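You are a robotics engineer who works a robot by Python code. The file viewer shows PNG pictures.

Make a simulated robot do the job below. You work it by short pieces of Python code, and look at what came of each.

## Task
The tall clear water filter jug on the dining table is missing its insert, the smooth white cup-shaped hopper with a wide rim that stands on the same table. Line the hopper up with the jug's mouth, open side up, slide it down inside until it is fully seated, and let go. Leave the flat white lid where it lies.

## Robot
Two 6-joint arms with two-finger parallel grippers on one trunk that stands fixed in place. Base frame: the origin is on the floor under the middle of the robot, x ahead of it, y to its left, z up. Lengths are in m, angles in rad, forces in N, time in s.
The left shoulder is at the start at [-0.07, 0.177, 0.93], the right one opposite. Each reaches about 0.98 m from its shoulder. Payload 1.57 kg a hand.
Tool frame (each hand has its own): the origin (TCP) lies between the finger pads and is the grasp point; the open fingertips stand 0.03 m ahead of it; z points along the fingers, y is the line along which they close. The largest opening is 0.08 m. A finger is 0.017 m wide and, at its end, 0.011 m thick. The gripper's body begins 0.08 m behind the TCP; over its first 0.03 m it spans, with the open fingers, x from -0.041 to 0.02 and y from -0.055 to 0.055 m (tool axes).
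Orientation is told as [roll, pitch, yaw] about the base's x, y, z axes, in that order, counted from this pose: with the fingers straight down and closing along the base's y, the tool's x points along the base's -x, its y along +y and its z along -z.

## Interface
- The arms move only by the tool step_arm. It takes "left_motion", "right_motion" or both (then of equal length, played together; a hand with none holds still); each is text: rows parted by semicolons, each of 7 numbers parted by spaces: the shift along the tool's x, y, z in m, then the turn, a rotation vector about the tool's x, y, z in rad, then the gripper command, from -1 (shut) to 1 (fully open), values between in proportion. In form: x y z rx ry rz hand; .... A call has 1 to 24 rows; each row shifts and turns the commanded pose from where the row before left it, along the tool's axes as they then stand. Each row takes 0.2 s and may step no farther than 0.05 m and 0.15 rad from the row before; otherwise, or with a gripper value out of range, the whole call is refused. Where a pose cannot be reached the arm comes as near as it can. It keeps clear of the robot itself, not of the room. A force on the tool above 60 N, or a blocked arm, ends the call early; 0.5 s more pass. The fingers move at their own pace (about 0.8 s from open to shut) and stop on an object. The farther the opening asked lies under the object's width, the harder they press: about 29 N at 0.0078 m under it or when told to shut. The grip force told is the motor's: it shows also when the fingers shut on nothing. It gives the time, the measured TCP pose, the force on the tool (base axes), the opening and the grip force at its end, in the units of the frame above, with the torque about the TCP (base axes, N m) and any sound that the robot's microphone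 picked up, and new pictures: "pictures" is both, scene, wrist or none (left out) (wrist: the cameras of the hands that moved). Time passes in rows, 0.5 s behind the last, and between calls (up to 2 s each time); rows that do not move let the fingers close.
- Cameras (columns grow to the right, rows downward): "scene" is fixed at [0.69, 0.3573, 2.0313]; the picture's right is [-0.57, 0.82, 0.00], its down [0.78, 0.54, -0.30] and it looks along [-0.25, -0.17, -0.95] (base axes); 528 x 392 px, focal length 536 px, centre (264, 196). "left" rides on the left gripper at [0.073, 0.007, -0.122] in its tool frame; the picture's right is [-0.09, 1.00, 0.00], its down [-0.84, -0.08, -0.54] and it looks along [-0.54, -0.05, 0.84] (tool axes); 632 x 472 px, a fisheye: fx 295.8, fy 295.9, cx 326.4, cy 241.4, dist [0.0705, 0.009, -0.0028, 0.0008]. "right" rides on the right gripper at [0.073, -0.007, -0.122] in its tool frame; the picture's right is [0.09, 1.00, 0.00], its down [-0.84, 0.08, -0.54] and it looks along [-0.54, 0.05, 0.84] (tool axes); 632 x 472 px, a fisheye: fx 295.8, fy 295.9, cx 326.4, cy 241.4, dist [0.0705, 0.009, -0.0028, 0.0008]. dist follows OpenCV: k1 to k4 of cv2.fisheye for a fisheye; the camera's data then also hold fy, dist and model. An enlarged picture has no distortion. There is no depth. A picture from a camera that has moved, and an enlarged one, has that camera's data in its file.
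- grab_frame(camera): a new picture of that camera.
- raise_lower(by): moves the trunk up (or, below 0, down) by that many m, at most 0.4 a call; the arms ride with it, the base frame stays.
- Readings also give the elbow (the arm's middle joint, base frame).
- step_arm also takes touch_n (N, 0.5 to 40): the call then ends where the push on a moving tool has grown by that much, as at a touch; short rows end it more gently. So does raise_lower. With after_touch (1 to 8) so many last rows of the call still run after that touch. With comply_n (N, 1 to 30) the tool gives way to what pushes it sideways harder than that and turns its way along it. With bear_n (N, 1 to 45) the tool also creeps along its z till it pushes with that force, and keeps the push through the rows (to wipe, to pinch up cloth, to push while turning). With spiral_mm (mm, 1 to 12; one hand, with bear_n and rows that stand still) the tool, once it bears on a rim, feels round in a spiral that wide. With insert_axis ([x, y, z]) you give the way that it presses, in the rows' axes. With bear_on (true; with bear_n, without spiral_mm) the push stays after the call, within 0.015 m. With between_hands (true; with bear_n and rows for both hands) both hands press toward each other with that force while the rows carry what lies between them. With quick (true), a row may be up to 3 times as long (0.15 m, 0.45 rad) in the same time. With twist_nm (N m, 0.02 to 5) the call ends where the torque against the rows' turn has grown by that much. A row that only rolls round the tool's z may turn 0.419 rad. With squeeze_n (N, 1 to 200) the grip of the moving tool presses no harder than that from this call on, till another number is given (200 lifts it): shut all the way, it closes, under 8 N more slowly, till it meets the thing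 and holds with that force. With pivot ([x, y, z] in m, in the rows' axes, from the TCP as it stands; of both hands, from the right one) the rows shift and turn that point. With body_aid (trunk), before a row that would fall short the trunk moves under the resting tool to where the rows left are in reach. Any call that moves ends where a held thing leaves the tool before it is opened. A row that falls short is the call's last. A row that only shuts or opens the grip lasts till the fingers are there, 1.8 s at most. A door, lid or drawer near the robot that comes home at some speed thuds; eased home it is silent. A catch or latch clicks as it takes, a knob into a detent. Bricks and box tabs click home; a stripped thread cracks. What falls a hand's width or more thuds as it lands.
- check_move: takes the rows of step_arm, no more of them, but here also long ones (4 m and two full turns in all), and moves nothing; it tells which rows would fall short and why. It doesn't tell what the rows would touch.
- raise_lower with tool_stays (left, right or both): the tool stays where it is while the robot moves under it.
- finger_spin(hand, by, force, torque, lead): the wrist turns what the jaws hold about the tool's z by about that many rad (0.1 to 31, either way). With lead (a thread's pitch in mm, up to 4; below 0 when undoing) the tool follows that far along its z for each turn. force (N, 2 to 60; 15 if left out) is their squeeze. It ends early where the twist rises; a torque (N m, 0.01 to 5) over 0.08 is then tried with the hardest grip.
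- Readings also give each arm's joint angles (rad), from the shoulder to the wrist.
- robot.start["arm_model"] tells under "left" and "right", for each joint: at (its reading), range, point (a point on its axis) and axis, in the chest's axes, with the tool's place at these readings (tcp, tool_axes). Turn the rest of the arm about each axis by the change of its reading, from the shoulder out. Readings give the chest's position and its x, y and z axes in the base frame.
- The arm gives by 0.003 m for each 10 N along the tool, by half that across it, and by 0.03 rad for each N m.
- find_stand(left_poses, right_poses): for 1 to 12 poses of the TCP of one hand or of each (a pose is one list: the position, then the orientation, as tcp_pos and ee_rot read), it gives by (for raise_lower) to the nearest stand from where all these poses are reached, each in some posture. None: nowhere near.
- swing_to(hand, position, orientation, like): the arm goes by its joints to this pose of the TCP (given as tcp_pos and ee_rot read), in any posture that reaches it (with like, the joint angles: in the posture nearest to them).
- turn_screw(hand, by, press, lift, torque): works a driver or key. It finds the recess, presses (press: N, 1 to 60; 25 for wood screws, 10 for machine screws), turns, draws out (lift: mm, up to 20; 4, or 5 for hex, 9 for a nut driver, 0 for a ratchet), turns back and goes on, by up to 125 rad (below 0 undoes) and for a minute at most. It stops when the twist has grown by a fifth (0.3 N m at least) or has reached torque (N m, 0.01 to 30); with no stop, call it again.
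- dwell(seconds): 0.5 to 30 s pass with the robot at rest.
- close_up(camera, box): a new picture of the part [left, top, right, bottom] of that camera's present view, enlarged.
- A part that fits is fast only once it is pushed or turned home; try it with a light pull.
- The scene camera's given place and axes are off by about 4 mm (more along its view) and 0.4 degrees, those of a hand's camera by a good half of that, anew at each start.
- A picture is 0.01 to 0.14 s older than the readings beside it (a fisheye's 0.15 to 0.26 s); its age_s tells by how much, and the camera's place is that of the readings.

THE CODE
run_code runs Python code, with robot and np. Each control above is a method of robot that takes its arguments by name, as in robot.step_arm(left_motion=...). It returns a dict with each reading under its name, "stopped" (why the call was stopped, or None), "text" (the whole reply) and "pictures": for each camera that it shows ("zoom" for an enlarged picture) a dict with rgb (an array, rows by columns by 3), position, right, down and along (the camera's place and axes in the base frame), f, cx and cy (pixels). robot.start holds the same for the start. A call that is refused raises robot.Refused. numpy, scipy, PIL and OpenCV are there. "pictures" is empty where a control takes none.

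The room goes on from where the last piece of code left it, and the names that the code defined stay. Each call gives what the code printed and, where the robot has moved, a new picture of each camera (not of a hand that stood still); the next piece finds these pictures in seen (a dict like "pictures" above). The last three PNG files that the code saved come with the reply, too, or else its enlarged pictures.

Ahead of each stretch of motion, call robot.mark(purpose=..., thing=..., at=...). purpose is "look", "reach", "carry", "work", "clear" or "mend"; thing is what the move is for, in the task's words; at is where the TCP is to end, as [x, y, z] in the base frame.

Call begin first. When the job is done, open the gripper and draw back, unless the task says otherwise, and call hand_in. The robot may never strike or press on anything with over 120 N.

Request:
begin()

```text
The code runs in /workdir/runs/start0.
t: 0.0
left_tcp_pos: [0.4739, 0.3557, 1.0091]
left_ee_rot: [-0.002, -0.001, 0.0]
left_wrist_force: [0.3, -0.5, 0.7]
left_wrist_torque: [0.01, 0.0, -0.01]
left_width: 0.0798
left_grip_force: 0.1
left_joint angles: [0.354, 0.309, 0.0, 1.368, 0.063, 1.405, -0.36]
left_elbow: [0.0823, 0.2163, 1.2341]
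right_tcp_pos: [0.3486, -0.0335, 1.0625]
right_ee_rot: [0.0, 0.002, -0.001]
right_wrist_force: [0.4, -0.3, -0.5]
right_wrist_torque: [0.05, 0.0, 0.03]
right_width: 0.0802
right_grip_force: 0.1
right_joint angles: [-0.387, -0.084, 0.0, 1.318, -0.068, 1.407, 0.394]
right_elbow: [-0.0392, -0.1884, 1.272]
trunk travel left (down, up): [-0.213, 0.114]
chest position: [-0.1011, 0.0001, 0.9352]
chest axes: [[0.9842, 0.0, -0.1768], [0.0, 1.0, 0.0], [0.1768, 0.0, 0.9842]]
at 0 s; pictures: scene, right, left
```

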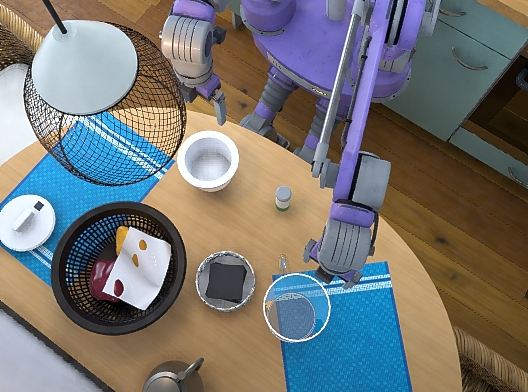

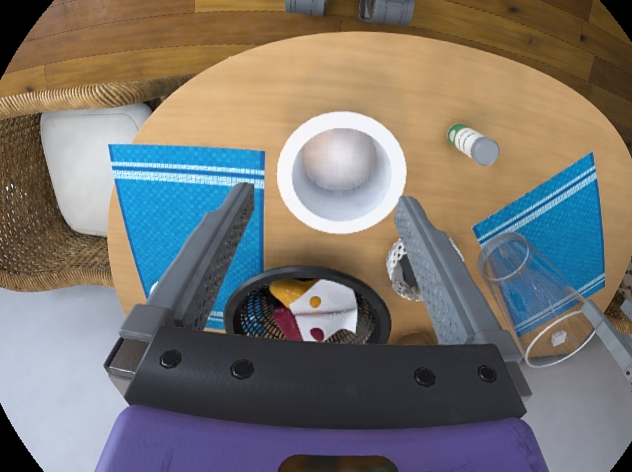

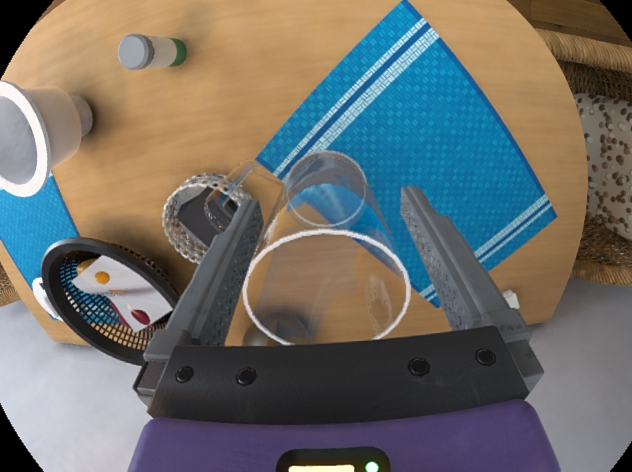

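```python
from PIL import Image
import json
print(robot.start.keys())
for k,v in robot.start['pictures'].items():
    print(k,{a:(b if a!='rgb' else b.shape) for a,b in v.items()})
print(robot.start['arm_model'])
z1=robot.close_up(camera='scene',box=[160,115,260,205])
z2=robot.close_up(camera='scene',box=[245,245,355,355])
z3=robot.close_up(camera='right',box=[255,90,430,255])
for i,z in enumerate([z1,z2,z3]):
    v=z['pictures']['zoom']
    print({a:(b if a!='rgb' else b.shape) for a,b in v.items()})
    Image.fromarray(v['rgb']).save(f'z{i}.png')
```

```text
dict_keys(['stopped', 'text', 't', 'left_tcp_pos', 'left_ee_rot', 'left_wrist_force', 'left_wrist_torque', 'left_width', 'left_grip_force', 'left_joint angles', 'left_elbow', 'right_tcp_pos', 'right_ee_rot', 'right_wrist_force', 'right_wrist_torque', 'right_width', 'right_grip_force', 'right_joint angles', 'right_elbow', 'trunk travel left (down, up)', 'chest position', 'chest axes', 'pictures', 'arm_model'])
scene {'position': array([0.69  , 0.3573, 2.0313]), 'right': array([-0.5718,  0.8204,  0.    ]), 'down': array([ 0.7816,  0.5447, -0.3039]), 'along': array([-0.2494, -0.1738, -0.9527]), 'f': 536.0, 'cx': 264.0, 'cy': 196.0, 'age_s': 0.068, 'rgb': (392, 528, 3)}
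right {'position': array([ 0.2762, -0.039 ,  1.1847]), 'right': array([-9.150e-02,  9.958e-01,  6.000e-04]), 'down': array([0.8376, 0.0767, 0.5409]), 'along': array([ 0.5386,  0.05  , -0.8411]), 'f': 295.8, 'cx': 326.4, 'cy': 241.4, 'fy': 295.9, 'dist': array([ 0.0705,  0.009 , -0.0028,  0.0008]), 'model': 'fisheye', 'age_s': 0.227, 'rgb': (472, 632, 3)}
left {'position': array([0.4001, 0.3617, 1.1287]), 'right': array([9.060e-02, 9.959e-01, 6.000e-04]), 'down': array([ 0.8362, -0.0764,  0.5431]), 'along': array([ 0.5409, -0.0487, -0.8397]), 'f': 295.8, 'cx': 326.4, 'cy': 241.4, 'fy': 295.9, 'dist': array([ 0.0705,  0.009 , -0.0028,  0.0008]), 'model': 'fisheye', 'age_s': 0.211, 'rgb': (472, 632, 3)}
{'left': {'at': [0.355, 0.3084, 0.0, 1.36816, 0.06231, 1.40412, -0.36006], 'range': [[-2.25147, 2.25147], [-0.90757, 1.46608], [0.0, 0.0], [0.48869, 2.9147], [-2.86234, 2.86234], [-2.00713, 2.00713], [-3.00197, 3.00197]], 'point': [[0.03, 0.1766, -0.1619], [0.03, 0.1766, 0.0], [0.0593, 0.1874, 0.0981], [0.1277, 0.2128, 0.327], [0.4187, 0.3206, 0.3908], [0.5124, 0.3554, 0.3908], [0.5239, 0.3554, 0.3268]], 'axis': [[0.0, 0.0, 1.0], [0.0, 0.0, 0.0], [0.0, 0.0, 0.0], [0.0, 0.0, 0.0], [-0.9377, -0.3476, 0.0], [-0.3469, 0.9358, -0.0623], [-0.1769, -0.0001, 0.9842]], 'slides': [False, False, False, False, False, False, False], 'tcp': [0.5513, 0.3554, 0.1742], 'tool_axes': [[-0.9842, -0.0001, -0.1769], [-0.0001, 1.0, 0.0001], [0.1769, 0.0001, -0.9842]]}, 'right': {'at': [-0.38816, -0.08308, 0.0, 1.31737, -0.06807, 1.40604, 0.39357], 'range': [[-2.25147, 2.25147], [-0.90757, 1.46608], [0.0, 0.0], [0.48869, 2.9147], [-2.86234, 2.86234], [-2.00713, 2.00713], [-3.00197, 3.00197]], 'point': [[0.03, -0.1766, -0.1619], [0.03, -0.1766, 0.0], [0.0221, -0.1798, 0.1026], [0.0036, -0.1873, 0.342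], [0.2875, -0.0713, 0.4214], [0.3801, -0.0334, 0.4214], [0.3916, -0.0334, 0.3575]], 'axis': [[0.0, 0.0, -1.0], [0.0, 0.0, 0.0], [0.0, 0.0, 0.0], [0.0, 0.0, 0.0], [0.9256, 0.3784, 0.0], [-0.3776, 0.9235, -0.0679], [0.1772, 0.0, -0.9842]], 'slides': [False, False, False, False, False, False, False], 'tcp': [0.4191, -0.0334, 0.2049], 'tool_axes': [[-0.9842, -0.0001, -0.1772], [-0.0001, 1.0, 0.0], [0.1772, 0.0, -0.9842]]}}
{'position': array([0.69  , 0.3573, 2.0313]), 'right': array([-0.5718,  0.8204,  0.    ]), 'down': array([ 0.7816,  0.5447, -0.3039]), 'along': array([-0.2494, -0.1738, -0.9527]), 'f': 2334.5, 'cx': 499.2, 'cy': 352.8, 'age_s': 0.068, 'rgb': (392, 528, 3)}
{'position': array([0.69  , 0.3573, 2.0313]), 'right': array([-0.5718,  0.8204,  0.    ]), 'down': array([ 0.7816,  0.5447, -0.3039]), 'along': array([-0.2494, -0.1738, -0.9527]), 'f': 1910.1, 'cx': 135.7, 'cy': -174.6, 'age_s': 0.068, 'rgb': (392, 528, 3)}
{'position': array([ 0.2762, -0.039 ,  1.1847]), 'right': array([-9.150e-02,  9.958e-01,  6.000e-04]), 'down': array([0.8376, 0.0767, 0.5409]), 'along': array([ 0.5386,  0.05  , -0.8411]), 'f': 967.6, 'cx': 254.9, 'cy': 568.3, 'age_s': 0.227, 'rgb': (632, 632, 3)}
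at 0 s; pictures: z0.png, z1.png, z2.png
```

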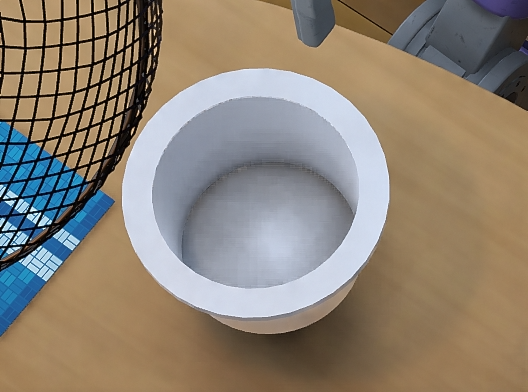

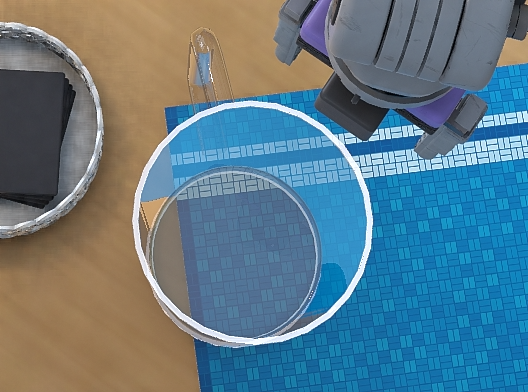

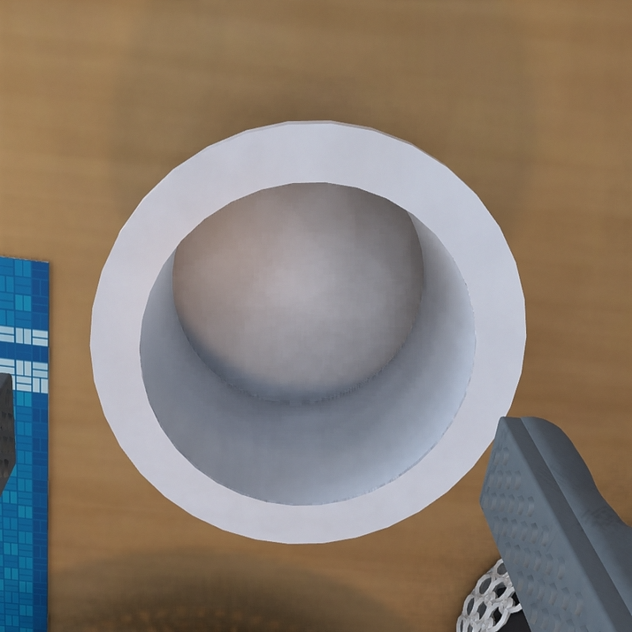

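```python
Z=[z['pictures']['zoom'] for z in (z1,z2,z3)]
z4=robot.close_up(camera='left',box=[0,60,130,210])
z5=robot.close_up(camera='left',box=[200,130,440,370])
z6=robot.close_up(camera='right',box=[455,215,615,380])
for i,z in enumerate([z4,z5,z6]):
    v=z['pictures']['zoom']; Z.append(v)
    print({a:(b if a!='rgb' else b.shape) for a,b in v.items()})
    Image.fromarray(v['rgb']).save(f'z{i+3}.png')
```

```text
{'position': array([0.4001, 0.3617, 1.1287]), 'right': array([9.060e-02, 9.959e-01, 6.000e-04]), 'down': array([ 0.8362, -0.0764,  0.5431]), 'along': array([ 0.5409, -0.0487, -0.8397]), 'f': 312.2, 'cx': 669.5, 'cy': 669.5, 'age_s': 0.211, 'rgb': (632, 632, 3)}
{'position': array([0.4001, 0.3617, 1.1287]), 'right': array([9.060e-02, 9.959e-01, 6.000e-04]), 'down': array([ 0.8362, -0.0764,  0.5431]), 'along': array([ 0.5409, -0.0487, -0.8397]), 'f': 706.3, 'cx': 334.3, 'cy': 291.1, 'age_s': 0.211, 'rgb': (632, 632, 3)}
{'position': array([ 0.2762, -0.039 ,  1.1847]), 'right': array([-9.150e-02,  9.958e-01,  6.000e-04]), 'down': array([0.8376, 0.0767, 0.5409]), 'along': array([ 0.5386,  0.05  , -0.8411]), 'f': 660.1, 'cx': -302.7, 'cy': 131.0, 'age_s': 0.227, 'rgb': (632, 632, 3)}
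at 0 s; pictures: z3.png, z4.png, z5.png
```

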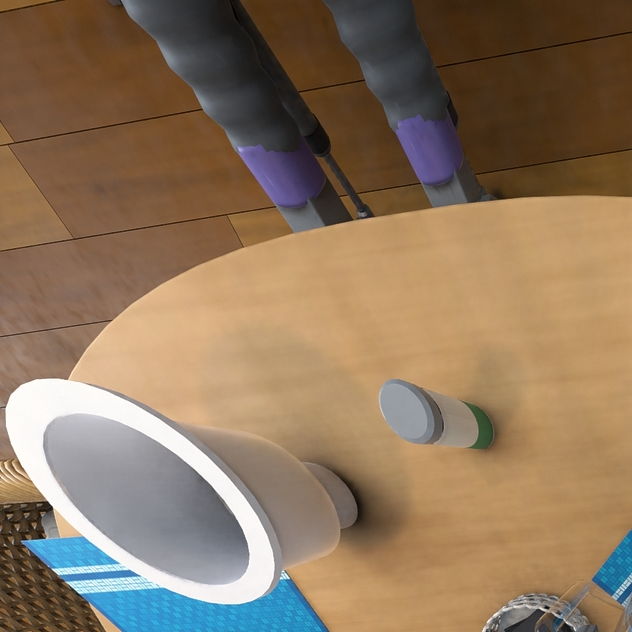

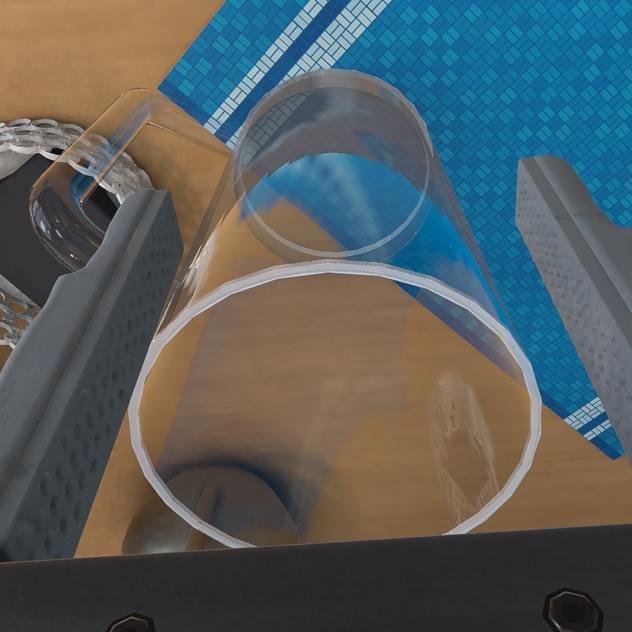

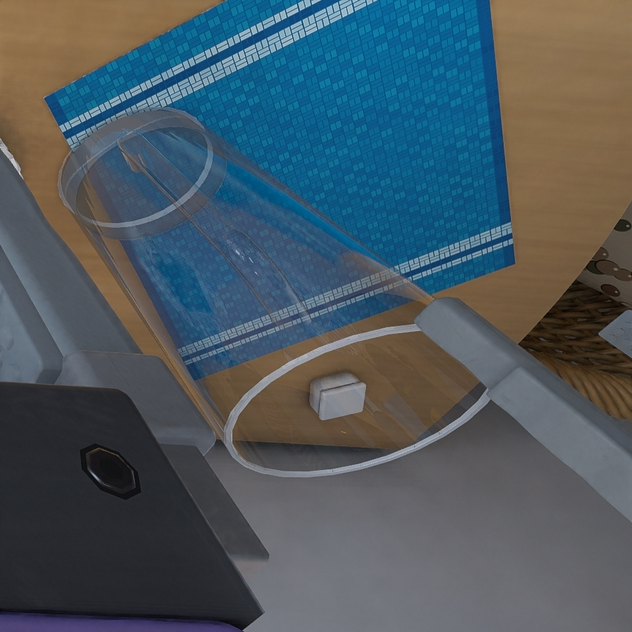

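```python
import cv2
from scipy.optimize import least_squares
from scipy.ndimage import map_coordinates, gaussian_filter
from scipy.spatial.transform import Rotation as Rot
def ray(v,uv):
    uv=np.atleast_2d(np.array(uv,float))
    if v.get('model')=='fisheye':
        K=np.array([[v['f'],0,v['cx']],[0,v['fy'],v['cy']],[0,0,1]])
        n=cv2.fisheye.undistortPoints(uv.reshape(-1,1,2),K,np.array(v['dist'])).reshape(-1,2)
    else:
        n=(uv-[v['cx'],v['cy']])/v['f']
    d=n[:,:1]*v['right']+n[:,1:]*v['down']+v['along']
    return d/np.linalg.norm(d,axis=1,keepdims=True)
def proj(v,P):
    P=np.atleast_2d(P)-v['position']
    c=np.stack([P@v['right'],P@v['down'],P@v['along']],1)
    if v.get('model')=='fisheye':
        r=np.hypot(c[:,0],c[:,1]);th=np.arctan2(r,c[:,2]);k=v['dist']
        td=th*(1+k[0]*th**2+k[1]*th**4+k[2]*th**6+k[3]*th**8)
        return np.stack([v['f']*td*c[:,0]/r+v['cx'],v['fy']*td*c[:,1]/r+v['cy']],1)
    return c[:,:2]/c[:,2:]*v['f']+[v['cx'],v['cy']]
def onz(v,uv,z):
    d=ray(v,uv);return v['position']+d*((z-v['position'][2])/d[:,2:])
def fitc(obs,x0):
    def res(p):
        return np.concatenate([np.linalg.norm(onz(v,uv,p[2])[:,:2]-p[:2],axis=1)-p[3] for v,uv in obs])
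    r=least_squares(res,x0);return r.x,np.std(r.fun)
hop=[(Z[0],[(122,195),(262,69),(389,190),(256,316),(152,119),(361,112),(360,270),(152,274)]),
     (Z[2],[(91,335),(315,122),(526,328),(304,544),(156,185),(467,186),(158,487),(441,502)]),
     (Z[3],[(6,410),(55,379),(275,570),(230,603),(81,547),(178,428)])]
print(fitc(hop,[.35,0,.9,.06]))
for i in range(3): print(fitc([h for j,h in enumerate(hop) if j!=i],[.35,0,.9,.06]))
jug=[(Z[1],[(133,222),(250,100),(373,222),(254,346)]),
     (Z[4],[(129,415),(331,262),(542,405),(170,317),(498,321),(165,506),(505,505)]),
     (Z[5],[(223,435),(290,477),(402,325),(280,347),(430,443)])]
print(fitc(jug,[.55,.35,.95,.06]))
for i in range(3): print(fitc([h for j,h in enumerate(jug) if j!=i],[.55,.35,.95,.06]))
```

```text
(array([ 0.3897415 , -0.01013833,  0.87943949,  0.07142445]), np.float64(0.0026917070773622353))
(array([ 0.39080128, -0.010987  ,  0.87840805,  0.07216367]), np.float64(0.003034052757632493))
(array([ 0.3908036 , -0.00832583,  0.88138885,  0.07114846]), np.float64(0.0031097785329083677))
(array([ 0.38827439, -0.01022785,  0.87974309,  0.07098371]), np.float64(0.0007447906939413926))
(array([0.56263454, 0.34629991, 0.96321878, 0.06756559]), np.float64(0.0035255737300266135))
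(array([0.56482346, 0.34696721, 0.96210405, 0.06840913]), np.float64(0.0038098276032051447))
(array([0.56100604, 0.34516248, 0.9640092 , 0.06841306]), np.float64(0.004271625611153426))
(array([0.56140776, 0.34683811, 0.96544715, 0.06588332]), np.float64(0.0006846079870374507))
at 0 s; pictures: none, as the robot has not moved
```

```python
def circ(c,r,n=90):
    a=np.linspace(0,2*np.pi,n,endpoint=False)
    return np.array(c)+r*np.stack([np.cos(a),np.sin(a),0*a],1)
def white(v):
    im=v['rgb'].astype(float); return im.min(2)
def contours(v,thr):
    m=(white(v)>thr).astype(np.uint8)
    cs,h=cv2.findContours(m,cv2.RETR_LIST,cv2.CHAIN_APPROX_NONE)
    return sorted([c[:,0,:].astype(float) for c in cs],key=lambda c:-cv2.contourArea(c.astype(np.float32)))
def edges(v,c,r,sign,w=0.004,n=90,minstep=15,img=None):
    g=gaussian_filter(white(v) if img is None else img,0.8); out=[]
    ts=np.linspace(-w,w,41)
    P=np.stack([proj(v,circ(c,r+t,n)) for t in ts],1)
    for p in P:
        if p.min()<2 or (p[:,0]>g.shape[1]-3).any() or (p[:,1]>g.shape[0]-3).any(): continue
        s=map_coordinates(g,[p[:,1],p[:,0]],order=1)
        d=sign*np.gradient(s)/np.linalg.norm(p[1]-p[0])
        k=d.argmax()
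        if d[k]>minstep and 1<k<39: out.append(p[k])
    return np.array(out)
def fitr(obs,x0):
    def res(p):
        return np.concatenate([np.linalg.norm(onz(v,uv,p[2])[:,:2]-p[:2],axis=1)-p[3] for v,uv in obs])
    r=least_squares(res,x0,loss='cauchy',f_scale=0.0007);return r.x,np.median(abs(r.fun))
def draw(v,items,name):
    im=v['rgb'].copy()
    for P,col in items:
        for p in P: cv2.circle(im,(int(round(p[0])),int(round(p[1]))),1,col,-1)
    Image.fromarray(im).save(name)
h=np.array([0.3883,-0.0102,0.8797,0.071])
obs=[(Z[i],edges(Z[i],h[:3],h[3],-1)) for i in (0,2,3)]
print([len(o[1]) for o in obs]); h,e=fitr(obs,h);print(h,e)
for i in range(3): print(fitr([o for j,o in enumerate(obs) if j!=i],h))
print('inner', np.linalg.norm(onz(Z[2],[(140,345),(475,338),(310,182),(305,505)],h[2])[:,:2]-h[:2],axis=1))
print('inner', np.linalg.norm(onz(Z[0],[(153,196),(358,190),(258,97),(255,287)],h[2])[:,:2]-h[:2],axis=1))
j=np.array([0.5614,0.3468,0.9654,0.0659])
obs2=[(Z[i],edges(Z[i],j[:3],j[3],-1,w=0.003,minstep=8)) for i in (1,4,5)]
print([len(o[1]) for o in obs2]); j,e=fitr(obs2,j);print(j,e)
for i in range(3): print(fitr([o for k,o in enumerate(obs2) if k!=i],j))
obs3=[(Z[i],edges(Z[i],j[:3],j[3]-.003,1,w=0.003,minstep=8)) for i in (1,4,5)]
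print('inner',fitr(obs3,j))
draw(Z[3],[(proj(Z[3],circ(h[:3],h[3])),(255,0,0)),(proj(Z[3],circ(h[:3],.055)),(255,0,0))],'a.png')
draw(Z[4],[(proj(Z[4],circ(j[:3],j[3])),(255,0,0))],'b.png')
draw(Z[5],[(proj(Z[5],circ(j[:3],j[3])),(255,0,0))],'c.png')
def tri(obs):
    A=np.zeros((3,3));b=np.zeros(3)
    for v,uv in obs:
        d=ray(v,uv)[0];M=np.eye(3)-np.outer(d,d);A+=M;b+=M@v['position']
    P=np.linalg.solve(A,b);return P,[np.round(proj(v,P)[0]-uv,1) for v,uv in obs]
print('mat corner',tri([(Z[1],(165,106)),(Z[4],(158,90)),(Z[5],(45,97))]))
```

```text
[89, 90, 47]
[ 0.38835475 -0.01111198  0.87881426  0.07126288] 0.00036396011705586845
(array([ 0.38910371, -0.01122099,  0.87719348,  0.07180295]), np.float64(0.0002402432711842012))
(array([ 0.3880153 , -0.01090032,  0.87815407,  0.07098365]), np.float64(0.00018985819459345354))
(array([ 0.3882691 , -0.01109859,  0.87898403,  0.07121249]), np.float64(0.00027717506587246477))
inner [0.05510763 0.05484241 0.05488439 0.05534666]
inner [0.05362868 0.05496156 0.0537794  0.05431975]
[90, 71, 67]
[0.56114525 0.34573155 0.96583956 0.06611693] 0.0004717486868856466
(array([0.56178782, 0.34620007, 0.96505711, 0.06656659]), np.float64(0.0006518548699566695))
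(array([0.56115861, 0.34545012, 0.96614763, 0.0659813 ]), np.float64(0.00029411309008355035))
(array([0.56108254, 0.34585293, 0.96505871, 0.06592389]), np.float64(0.00042596023386311244))
inner (array([0.56108817, 0.34566625, 0.96626728, 0.06242157]), np.float64(0.0002705829642342186))
mat corner (array([0.50627909, 0.25322055, 0.74103406]), [array([-0.3,  2.7]), array([-3.2, -5.3]), array([0.2, 1.9])])
at 0 s; pictures: a.png, b.png, c.png
```

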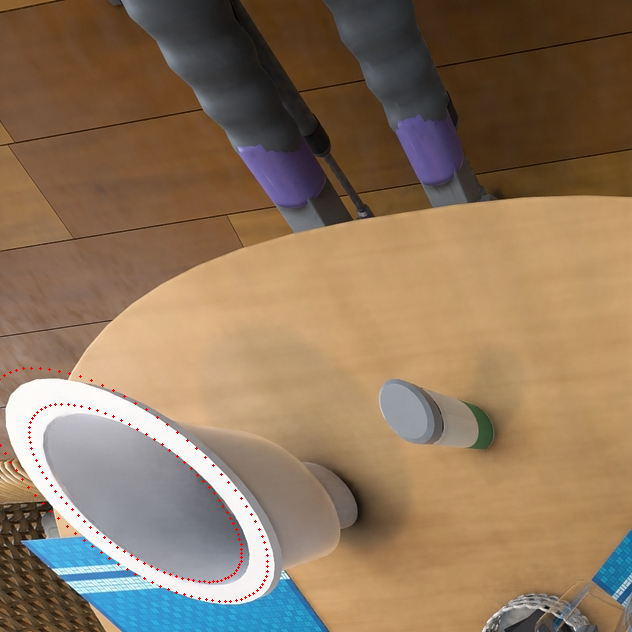

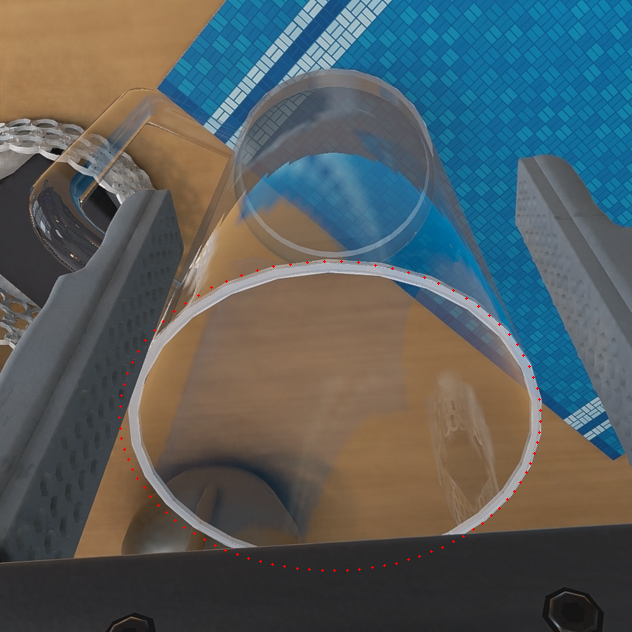

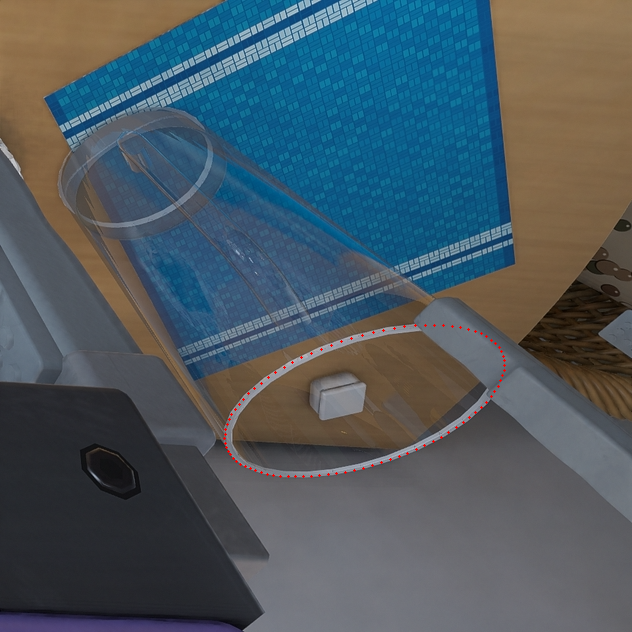

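```python
# hopper profile as the left camera sees it (own centre fit to cancel that camera's offset)
v=Z[3]
cs=contours(v,215); c0=cs[0]; c1=cs[1]
def fit_r(v,uv,r,x0):
    f=lambda p: np.linalg.norm(onz(v,uv,p[2])[:,:2]-p[:2],axis=1)-r
    s=least_squares(f,x0,loss='cauchy',f_scale=.001);return s.x,np.median(abs(s.fun))
hl,e=fit_r(v,c0,.0712,h[:3]);print(hl,e,fit_r(v,c1,.055,h[:3]))
draw(v,[(proj(v,circ(hl,.0712)),(255,0,0)),(proj(v,circ(hl-[0,0,.004],.058)),(0,255,0)),(proj(v,circ(hl-[0,0,.10],.052)),(0,0,255)),(proj(v,circ(hl-[0,0,.139],.03)),(255,255,0))],'a.png')
for z in (0.77,0.78,0.79):
    P=onz(Z[2],[(173,280),(425,275),(300,403),(205,365),(390,365)],z); print(z,np.linalg.norm(P[:,:2]-h[:2],axis=1))
S=robot.start['pictures']
print('table edge',onz(S['right'],[(360,32),(200,75),(108,220),(120,300),(500,55),(600,115)],.74)[:,:2].round(3))
print(onz(S['left'],[(510,5),(585,150),(552,318),(60,342)],.74)[:,:2].round(3))
for z in (1.1,1.2,1.3,1.4,1.5,1.6):
    print('lamp',z,onz(S['scene'],[(105,105),(186,120),(160,48),(110,185)],z)[:,:2].round(3).tolist())
print('shaker top',tri([(S['scene'],(283,193)),(S['right'],(485,151)),(S['left'],(131,51))]))
for yaw in (0,0.5,0.9,1.2,1.57):
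    u=np.array([-np.sin(yaw),np.cos(yaw)])*.063
    print(yaw,robot.find_stand(left_poses=[[*(h[:2]+u),.865,0,0,yaw],[*(j[:2]+u),1.125,0,0,yaw],[*(j[:2]+u),.95,0,0,yaw]])['text'])
z=robot.close_up(camera='scene',box=[0,0,260,200]);Image.fromarray(z['pictures']['zoom']['rgb']).save('b.png')
```

```text
[ 0.39199525 -0.01428017  0.87417968] 0.00017306266712774354 (array([ 0.39234135, -0.0082658 ,  0.87834537]), np.float64(0.00032091102541848687))
0.77 [0.05261534 0.05540474 0.06232786 0.05920005 0.06177041]
0.78 [0.05153381 0.05352934 0.05805173 0.05605199 0.05804661]
0.79 [0.05060907 0.05180203 0.05377706 0.05299696 0.05437513]
table edge [[ 0.221  0.002]
 [ 0.292 -0.222]
 [ 0.55  -0.448]
 [ 0.775 -0.497]
 [ 0.211  0.213]
 [ 0.249  0.45 ]]
[[ 0.319  0.601]
 [ 0.514  0.77 ]
 [ 0.914  0.852]
 [ 0.928 -0.468]]
lamp 1.1 [[0.47, -0.169], [0.406, -0.022], [0.31, -0.161], [0.59, -0.057]]
lamp 1.2 [[0.494, -0.113], [0.437, 0.019], [0.351, -0.105], [0.601, -0.012]]
lamp 1.3 [[0.518, -0.056], [0.467, 0.059], [0.392, -0.05], [0.612, 0.032]]
lamp 1.4 [[0.541, 0.0], [0.498, 0.1], [0.433, 0.006], [0.623, 0.077]]
lamp 1.5 [[0.565, 0.057], [0.528, 0.141], [0.473, 0.062], [0.633, 0.121]]
lamp 1.6 [[0.588, 0.113], [0.559, 0.182], [0.514, 0.117], [0.644, 0.166]]
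shaker top (array([0.34572814, 0.17163708, 0.83443836]), [array([-0. ,  0.2]), array([-0.6,  0.9]), array([-0.4, -1.8])])
0 by: 0.1
0.5 by: 0.1
0.9 by: 0.1
1.2 by: 0.1
1.57 by: 0.1
at 0 s; pictures: scene, a.png, b.png
```

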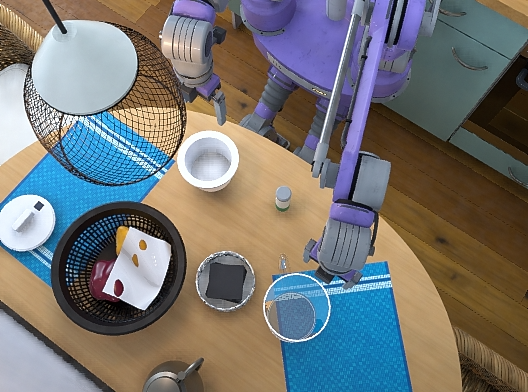

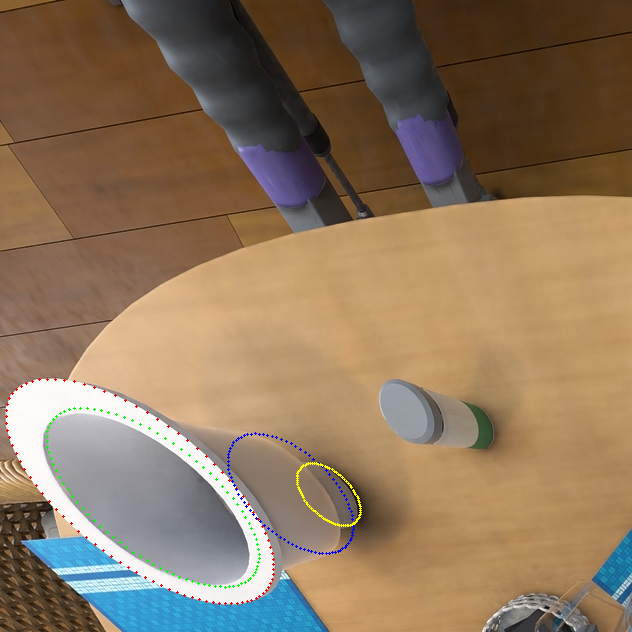

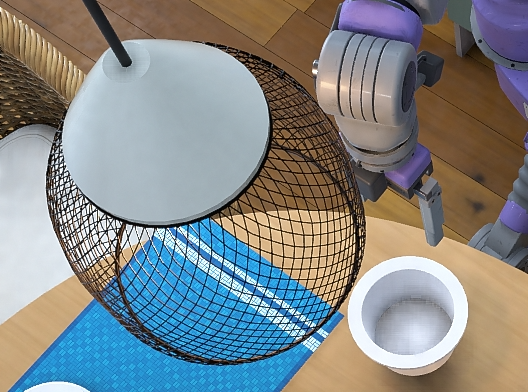

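```python
R0=np.diag([-1.,1,-1])
def Rof(rpy): return Rot.from_euler('xyz',rpy).as_matrix()@R0
def rows_from(p,R,poses):
    out=[]
    for (q,Q,g) in poses:
        d=R.T@(np.array(q)-p); w=Rot.from_matrix(R.T@Q).as_rotvec()
        out.append(' '.join(f'{x:.5f}' for x in [*d,*w,g])); p=np.array(q);R=Q
    return '; '.join(out)
st=robot.start
pl=np.array(st['left_tcp_pos']);Rl=Rof(st['left_ee_rot'])
pr=np.array(st['right_tcp_pos']);Rr=Rof(st['right_ee_rot'])
for yaw in (0.6,0.9,1.2,1.57):
    u=np.array([-np.sin(yaw),np.cos(yaw)])*.063;Q=Rof([0,0,yaw])
    m=rows_from(pl,Rl,[([*(j[:2]+u),1.09],Q,1),([*(j[:2]+u),1.11],Q,1),([*(j[:2]+u),1.125],Q,1)])
    print(yaw,robot.check_move(left_motion=m)['text'])
print(robot.check_move(right_motion=rows_from(pr,Rr,[([.29,-.22,1.06],Rof([0,0,0.5]),1)]))['text'])
```

```text
0.6 left hand would fall short: row 1, 2, 3 (row 1: the arm is stretched; short by 0.008 m and 0.035 rad; the last pose is in reach with the trunk moved by 0.1 m; with body_aid the robot looks for a place from which the rows are in reach)
0.9 left hand would fall short: row 2, 3 (row 2: the arm is stretched; short by 0.008 m and 0.0 rad; the last pose is in reach with the trunk moved by 0.1 m; with body_aid the robot looks for a place from which the rows are in reach)
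1.2 left hand would fall short: row 3 (row 3: the arm can't take that pose from this posture; short by 0.007 m and 0.0 rad; the last pose is in reach with the trunk moved by 0.05 m; with body_aid the robot looks for a place from which the rows are in reach)
1.57 every row is in reach
every row is in reach
at 0 s; pictures: scene
```

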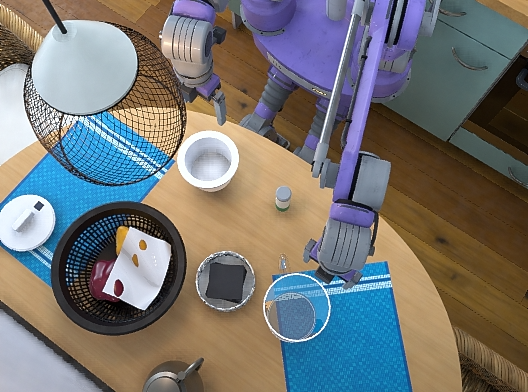

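```python
from scipy.interpolate import PchipInterpolator
from scipy.spatial.transform import Slerp
def pose(s,hand): return np.array(s[hand+'_tcp_pos']),Rof(s[hand+'_ee_rot'])
def ease(t): t=np.clip(t,0,1); return t*t*(3-2*t)
def path(p,R,wps,Q,g0,g1,n,pad=0,rot=(0,1)):
    W=np.array([p,*wps]);d=np.r_[0,np.cumsum(np.linalg.norm(np.diff(W,axis=0),axis=1)+1e-9)]
    f=PchipInterpolator(d/d[-1],W);sl=Slerp([0,1],Rot.from_matrix([R,Q]));o=[]
    for i in range(1,n+pad+1):
        t=min(i/n,1);s=ease(t)
        o.append((f(s),sl(ease((t-rot[0])/(rot[1]-rot[0]))).as_matrix(),g0+(g1-g0)*s))
    return o
def show(s,hands=('left',)):
    print('t',s['t'],'stopped',s['stopped'])
    for hd in hands:
        for k in ('tcp_pos','ee_rot','wrist_force','wrist_torque','width','grip_force','joint angles'): print(hd,k,s[hd+'_'+k])
QG=Rof([0,0,np.pi/2])
above=[h[0]-.063,h[1],0.945]
L=rows_from(pl,Rl,path(pl,Rl,[[.39,.20,1.012],[.335,.03,.985],above],QG,1,.25,17))
Rm=rows_from(pr,Rr,path(pr,Rr,[[.31,-.24,1.0625]],Rof([0,0,.15]),1,1,10,pad=7))
c=robot.check_move(left_motion=L,right_motion=Rm)['text'];print(c)
if 'every row' in c:
    robot.mark(purpose='reach',thing='white hopper',at=[float(x) for x in above])
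    s=robot.step_arm(left_motion=L,right_motion=Rm);show(s,('left','right'))
```

```text
every row is in reach
t 3.9 stopped None
left tcp_pos [0.3256, -0.0118, 0.944]
left ee_rot [0.004, -0.001, 1.568]
left wrist_force [-0.1, 0.2, 0.2]
left wrist_torque [0.02, -0.03, 0.02]
left width 0.0518
left grip_force 0.1
left joint angles [-0.494, -0.052, 0.0, 1.703, -0.082, 1.417, 2.066]
right tcp_pos [0.3103, -0.2402, 1.062]
right ee_rot [-0.001, -0.001, 0.147]
right wrist_force [0.2, -0.4, 0.5]
right wrist_torque [-0.01, 0.01, 0.0]
right width 0.0802
right grip_force 0.2
right joint angles [0.201, -0.257, 0.0, 1.307, 0.035, 1.396, -0.351]
at 4 s; pictures: scene, right, left
```

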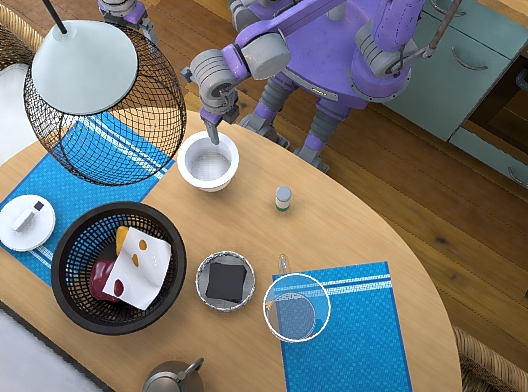

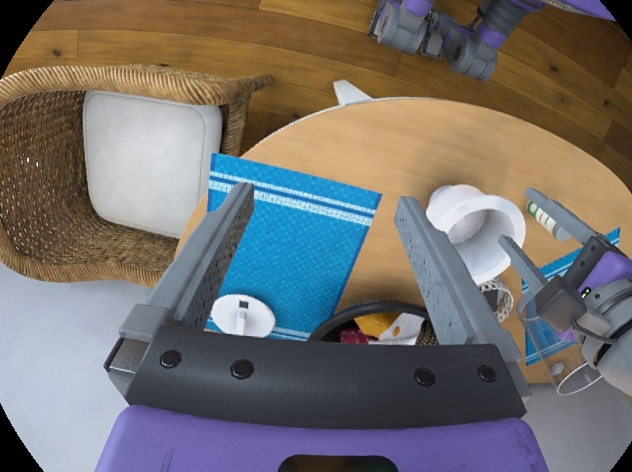

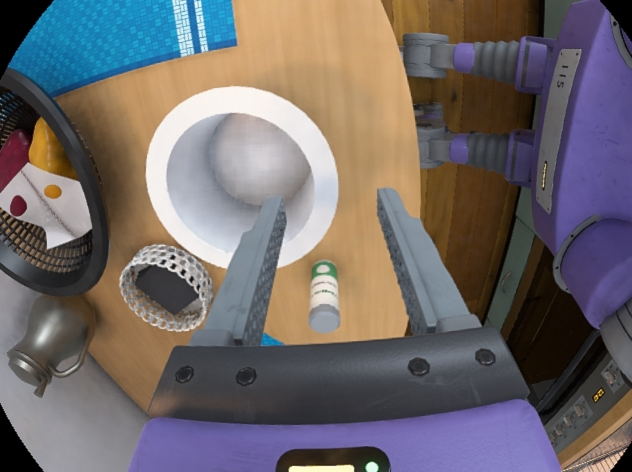

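```python
v=robot.close_up(camera='left',box=[130,70,360,290])['pictures']['zoom'];VL1=v
print(v['position'],v['right'],v['along'])
eo=edges(v,h[:3],.0712,-1,w=.006,minstep=12);ei=edges(v,h[:3],.055,1,w=.006,minstep=6)
print(len(eo),fit_r(v,eo,.0712,h[:3]));print(len(ei),fit_r(v,ei,.055,h[:3]))
print('with right',fitr([(v,eo),obs[1]],h))
print('with left0',fitr([(v,eo),(Z[3],c0[::8])],h))
print('all',fitr([(v,eo),obs[1],obs[0],(Z[3],c0[::8])],h))
draw(v,[(eo,(255,0,0)),(ei,(0,0,255)),(proj(v,circ(h[:3],.0712)),(0,255,0))],'a.png')
```

```text
[ 0.3187 -0.0831  1.0644] [-0.9952  0.097   0.0019] [ 0.0508  0.5383 -0.8413]
82 (array([ 0.38842078, -0.01012113,  0.87634315]), np.float64(0.00020792091881603747))
71 (array([ 0.38855104, -0.00989134,  0.87624598]), np.float64(7.688836005226296e-05))
with right (array([ 0.38905345, -0.010953  ,  0.87637989,  0.07182153]), np.float64(0.00031851367018593396))
with left0 (array([ 0.38856631, -0.01029988,  0.87674922,  0.0709939 ]), np.float64(0.000654977843510797))
all (array([ 0.38809528, -0.01101681,  0.87774326,  0.07104637]), np.float64(0.0004616862697052332))
at 4 s; pictures: a.png
```

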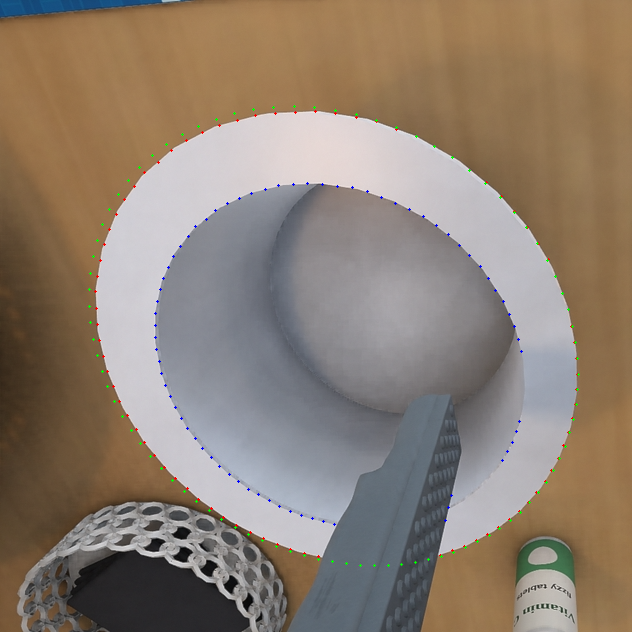

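```python
h=np.array([.3885,-.0105,.877,.0712])
fl=[(VL1,[(318,185),(285,222),(270,275),(283,335),(325,387),(385,412),(490,378),(513,330)]),
    (Z[2],[(173,280),(425,275),(300,403),(205,365),(390,365),(410,215),(177,250)]),
    (Z[0],[(182,240),(205,186),(270,162),(330,181),(353,210)])]
print(fitc(fl,[.388,-.01,.79,.05]),fitc(fl[:2],[.388,-.01,.79,.05]))
for vv,uv in fl:
    f=lambda p: np.linalg.norm(onz(vv,uv,p[0])[:,:2]-h[:2],axis=1)-p[1]
    print(least_squares(f,[.79,.05]).x)
```

```text
(array([ 0.38804801, -0.01063283,  0.79976153,  0.04962919]), np.float64(0.0007218774844835992)) (array([ 0.38827539, -0.01059782,  0.79943149,  0.04959476]), np.float64(0.0006958637659254838))
[0.80010321 0.04878918]
[0.7987727  0.05028156]
[0.79853701 0.05036121]
at 4 s; pictures: none, as the robot has not moved
```

```python
QT=Rot.from_rotvec([0,-.062,0]).as_matrix()@QG
G=np.array([.3256,-.0105,.872])
p,R=pose(s,'left')
P=path(p,R,[G],QT,.25,0.0,7)+[(G,QT,-.4),(G,QT,-1),(G,QT,-1)]
robot.mark(purpose='reach',thing='white hopper',at=G.tolist())
s=robot.step_arm(left_motion=rows_from(p,R,P));show(s)
```

```text
t 6.7 stopped None
left tcp_pos [0.3247, -0.0094, 0.8725]
left ee_rot [-0.063, -0.004, 1.57]
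left wrist_force [0.8, 0.5, -0.6]
left wrist_torque [0.03, 0.0, -0.02]
left width 0.0
left grip_force 22.7
left joint angles [-0.494, 0.0, 0.0, 1.946, -0.12, 1.361, 2.077]
at 7 s; pictures: scene, left
```

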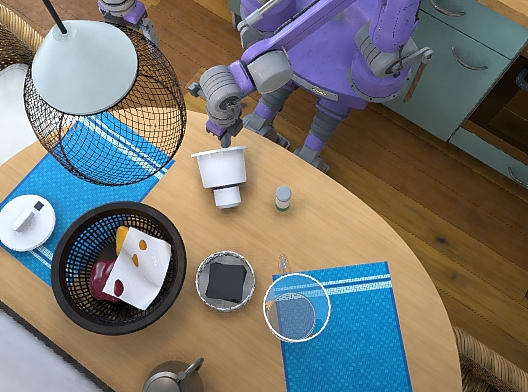

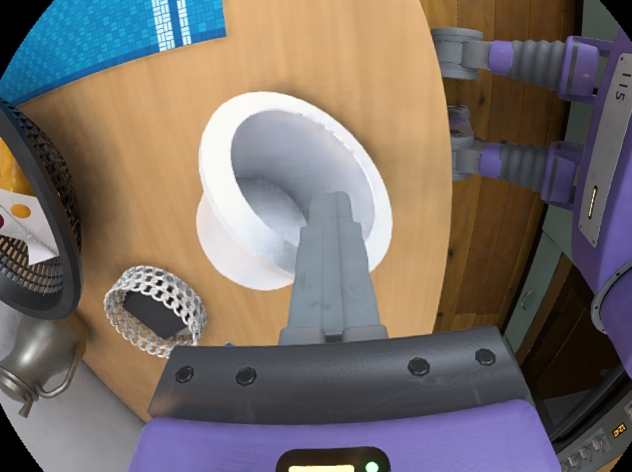

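```python
print(s['text'])
A=robot.close_up(camera='scene',box=[170,120,280,220])['pictures']['zoom']
B=robot.close_up(camera='left',box=[180,70,410,300])['pictures']['zoom']
C=robot.grab_frame(camera='right')['pictures']['right']
for n,v in zip('abc',(A,B,C)): Image.fromarray(v['rgb']).save(n+'.png')
```

```text
t: 6.7
left_tcp_pos: [0.3247, -0.0094, 0.8725]
left_ee_rot: [-0.063, -0.004, 1.57]
left_wrist_force: [0.8, 0.5, -0.6]
left_mean force: [0.09, -0.14, 0.12]
left_wrist_torque: [0.03, 0.0, -0.02]
left_width: 0.0
left_grip_force: 22.7
left_joint angles: [-0.494, 0.0, 0.0, 1.946, -0.12, 1.361, 2.077]
left_elbow: [-0.012, 0.1768, 1.2703]
right_tcp_pos: [0.3104, -0.2403, 1.062]
right_ee_rot: [-0.001, -0.001, 0.147]
right_wrist_force: [-0.1, 0.0, 0.3]
right_mean force: [-0.4, 0.04, 0.13]
right_wrist_torque: [0.03, 0.0, -0.02]
right_width: 0.0802
right_grip_force: 0.0
right_joint angles: [0.201, -0.257, 0.0, 1.307, 0.035, 1.396, -0.351]
right_elbow: [-0.095, -0.1605, 1.27]
left joints allow a turn about the tool's z of: [5.061, -0.873]
trunk travel left (down, up): [-0.213, 0.114]
chest position: [-0.1011, 0.0001, 0.9352]
chest axes: [[0.9842, 0.0, -0.1769], [0.0, 1.0, 0.0], [0.1769, 0.0, 0.9842]]
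at 7 s; pictures: a.png, b.png, c.png
```

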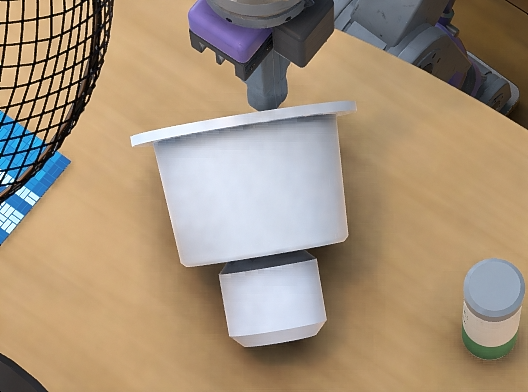

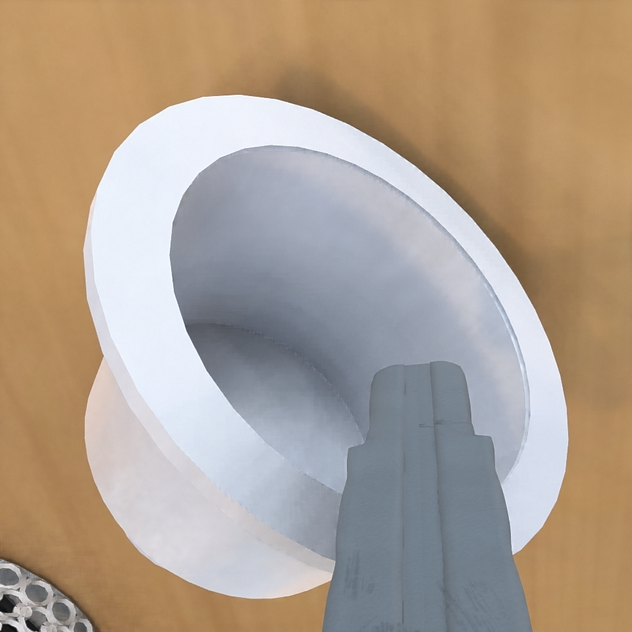

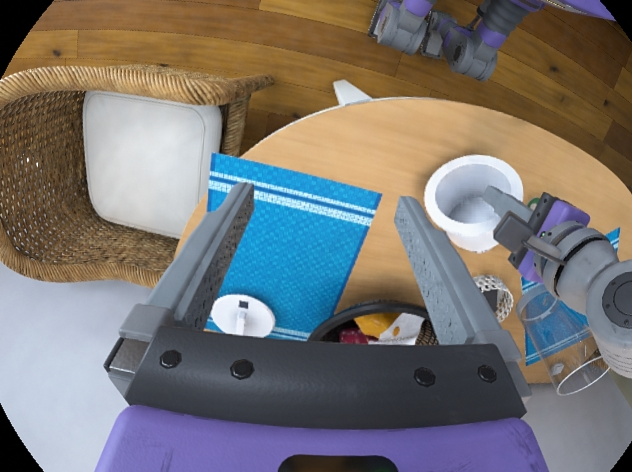

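```python
C=robot.close_up(camera='right',box=[410,140,540,265])['pictures']['zoom']
def axis(az,el): return np.array([np.cos(el)*np.cos(az),np.cos(el)*np.sin(az),np.sin(el)])
def circ3(c,nv,r,n=90):
    a=np.linspace(0,2*np.pi,n,endpoint=False)
    e1=np.cross(nv,[0.01,1,0.02]);e1/=np.linalg.norm(e1);e2=np.cross(nv,e1)
    return np.array(c)+r*(np.cos(a)[:,None]*e1+np.sin(a)[:,None]*e2)
def onpl(v,uv,c,nv):
    d=ray(v,uv);return v['position']+d*(((c-v['position'])@nv)/(d@nv))[:,None]
def edges3(v,c,nv,r,sign,w=.004,n=120,minstep=6):
    g=gaussian_filter(white(v),0.8); out=[]
    ts=np.linspace(-w,w,41)
    P=np.stack([proj(v,circ3(c,nv,r+t,n)) for t in ts],1)
    for p in P:
        if p.min()<2 or (p[:,0]>g.shape[1]-3).any() or (p[:,1]>g.shape[0]-3).any(): continue
        s_=map_coordinates(g,[p[:,1],p[:,0]],order=1)
        d=sign*np.gradient(s_)/np.linalg.norm(p[1]-p[0]);k=d.argmax()
        if d[k]>minstep and 1<k<39: out.append(p[k])
    return np.array(out)
ob=[(B,[(237,95),(160,107),(112,153),(92,220),(95,280),(120,345),(165,425),(225,495),(300,548),(548,515),(568,440),(552,350),(505,265),(435,185),(330,117)],.0712),
    (B,[(275,146),(215,162),(180,200),(171,255),(187,325),(215,385),(262,442),(520,460),(529,400),(512,330),(470,258),(410,196),(340,157)],.055)]
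def res(p):
    nv=axis(p[3],p[4])
    r=[np.linalg.norm(onpl(v,uv,p[:3],nv)-p[:3],axis=1)-rr for v,uv,rr in ob]
    return np.concatenate(r)
sol=least_squares(res,[.35,0,.81,-2.6,.35]);print(sol.x,np.std(sol.fun))
c=sol.x[:3];nv=axis(*sol.x[3:]);print('axis',nv,'lowest',circ3(c-.004*nv,nv,.0712)[:,2].min(),'foot',c-.137*nv)
p,R=pose(s,'left');tip=p+.03*R[:,2]
for dx in (-.0085,.0085):
    for dy in (-.011,.011):
        q=tip+R@[dx,dy,0];print('tip corner height over mouth plane',(q-c)@nv,'radial',np.linalg.norm(np.cross(q-c,nv)))
def model(v,c,nv,name):
    draw(v,[(proj(v,circ3(c,nv,.0712)),(255,0,0)),(proj(v,circ3(c,nv,.055)),(255,0,0)),(proj(v,circ3(c-.081*nv,nv,.0525)),(0,0,255)),(proj(v,circ3(c-.127*nv,nv,.032)),(0,160,0)),(proj(v,circ3(c-.137*nv,nv,.024)),(255,255,0))],name)
model(A,c,nv,'a.png');model(B,c,nv,'b.png');model(C,c,nv,'c.png')
```

```text
[ 0.33594136 -0.01860112  0.81591044 -2.37562802  0.3489908 ] 0.0004906896759012227
axis [-0.6772681  -0.6514433   0.34194962] lowest 0.747634809082968 foot [0.42872709 0.07064662 0.76906334]
tip corner height over mouth plane -0.003345190503563446 radial 0.03252736266759824
tip corner height over mouth plane 0.011036516716797399 radial 0.03584293261403681
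tip corner height over mouth plane 0.0077151694580397875 radial 0.026257734768968106
tip corner height over mouth plane 0.022096876678400632 radial 0.024454476359620524
at 7 s; pictures: a.png, b.png, c.png
```

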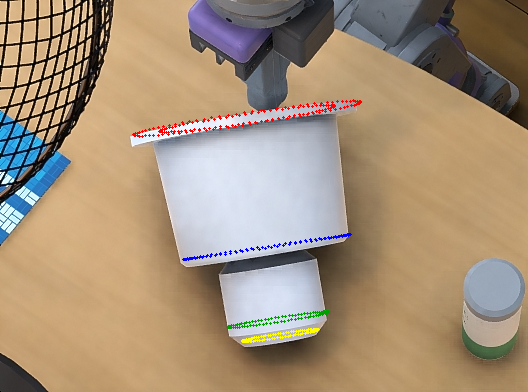

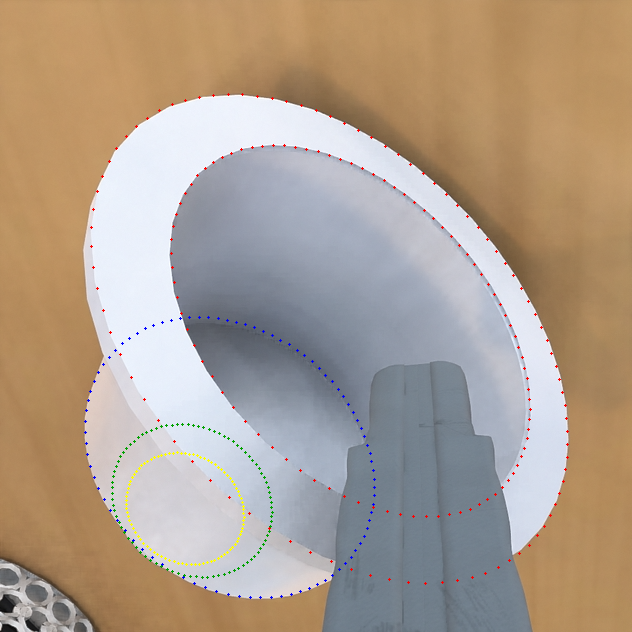

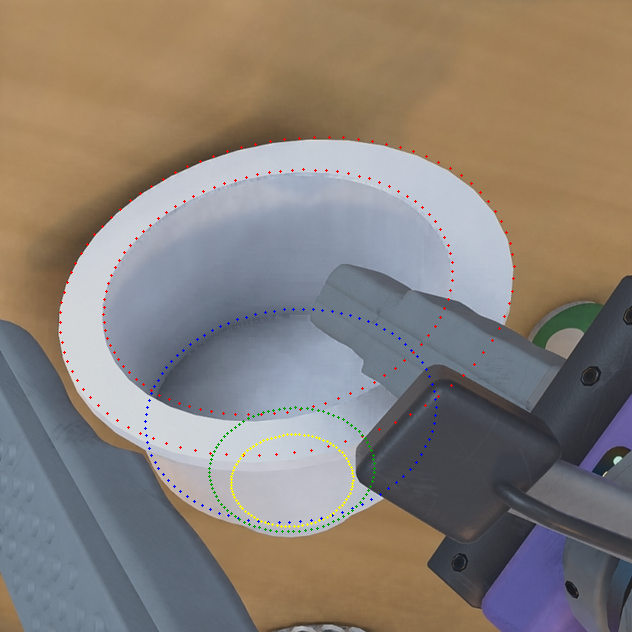

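```python
def grasp_frame(c,nv,sign=1,taper=.062,depth=0.0):
    up=np.array([0,0,1.])-nv[2]*nv;up/=np.linalg.norm(up)
    z=-nv*np.cos(taper)-up*np.sin(taper);y=sign*(up*np.cos(taper)-nv*np.sin(taper))
    return c+.063*up+depth*z,np.stack([np.cross(y,z),y,z],1)
c=np.array([.337,-.0165,.8145]);nv=axis(-2.376,.36)
p,R=pose(s,'left')
for sg in (1,-1):
    g,Q=grasp_frame(c,nv,sg)
    pre=g-.06*Q[:,2]
    print(sg,g,pre,'turn',Rot.from_matrix(R.T@Q).magnitude(),Rot.from_matrix(Q@R0).as_euler('xyz'))
    back=p+[-.02,-.02,.02]
    Qu=Rof([0,0,0 if sg==1 else np.pi-.01])
    m=rows_from(p,R,[(back,R,1),(pre,Q,1),(g,Q,1),(g+[0,0,.05],Q,1),([.40,.05,1.0],Qu,1)])
    print(robot.check_move(left_motion=m)['text'])
```

```text
1 [ 0.35300073 -0.00112085  0.8734615 ] [ 0.3135374  -0.03905115  0.89803665] turn 2.514600900635815 [ 1.14879633  0.         -0.80520367]
left hand would fall short: row 2, 3, 4, 5 (row 2: the arm would meet the other arm; short by 0.009 m and 1.518 rad; another posture of the arm reaches the last pose; with body_aid the robot looks for a place from which the rows are in reach)
-1 [ 0.35300073 -0.00112085  0.8734615 ] [ 0.3135374  -0.03905115  0.89803665] turn 1.305216028454844 [-1.14879633  0.          2.33638898]
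left hand would fall short: row 2, 3, 4, 5 (row 2: joint 6 at its end (1 is at the shoulder); short by 0.006 m and 0.506 rad; another posture of the arm reaches the last pose; with body_aid the robot looks for a place from which the rows are in reach)
at 7 s; pictures: scene
```

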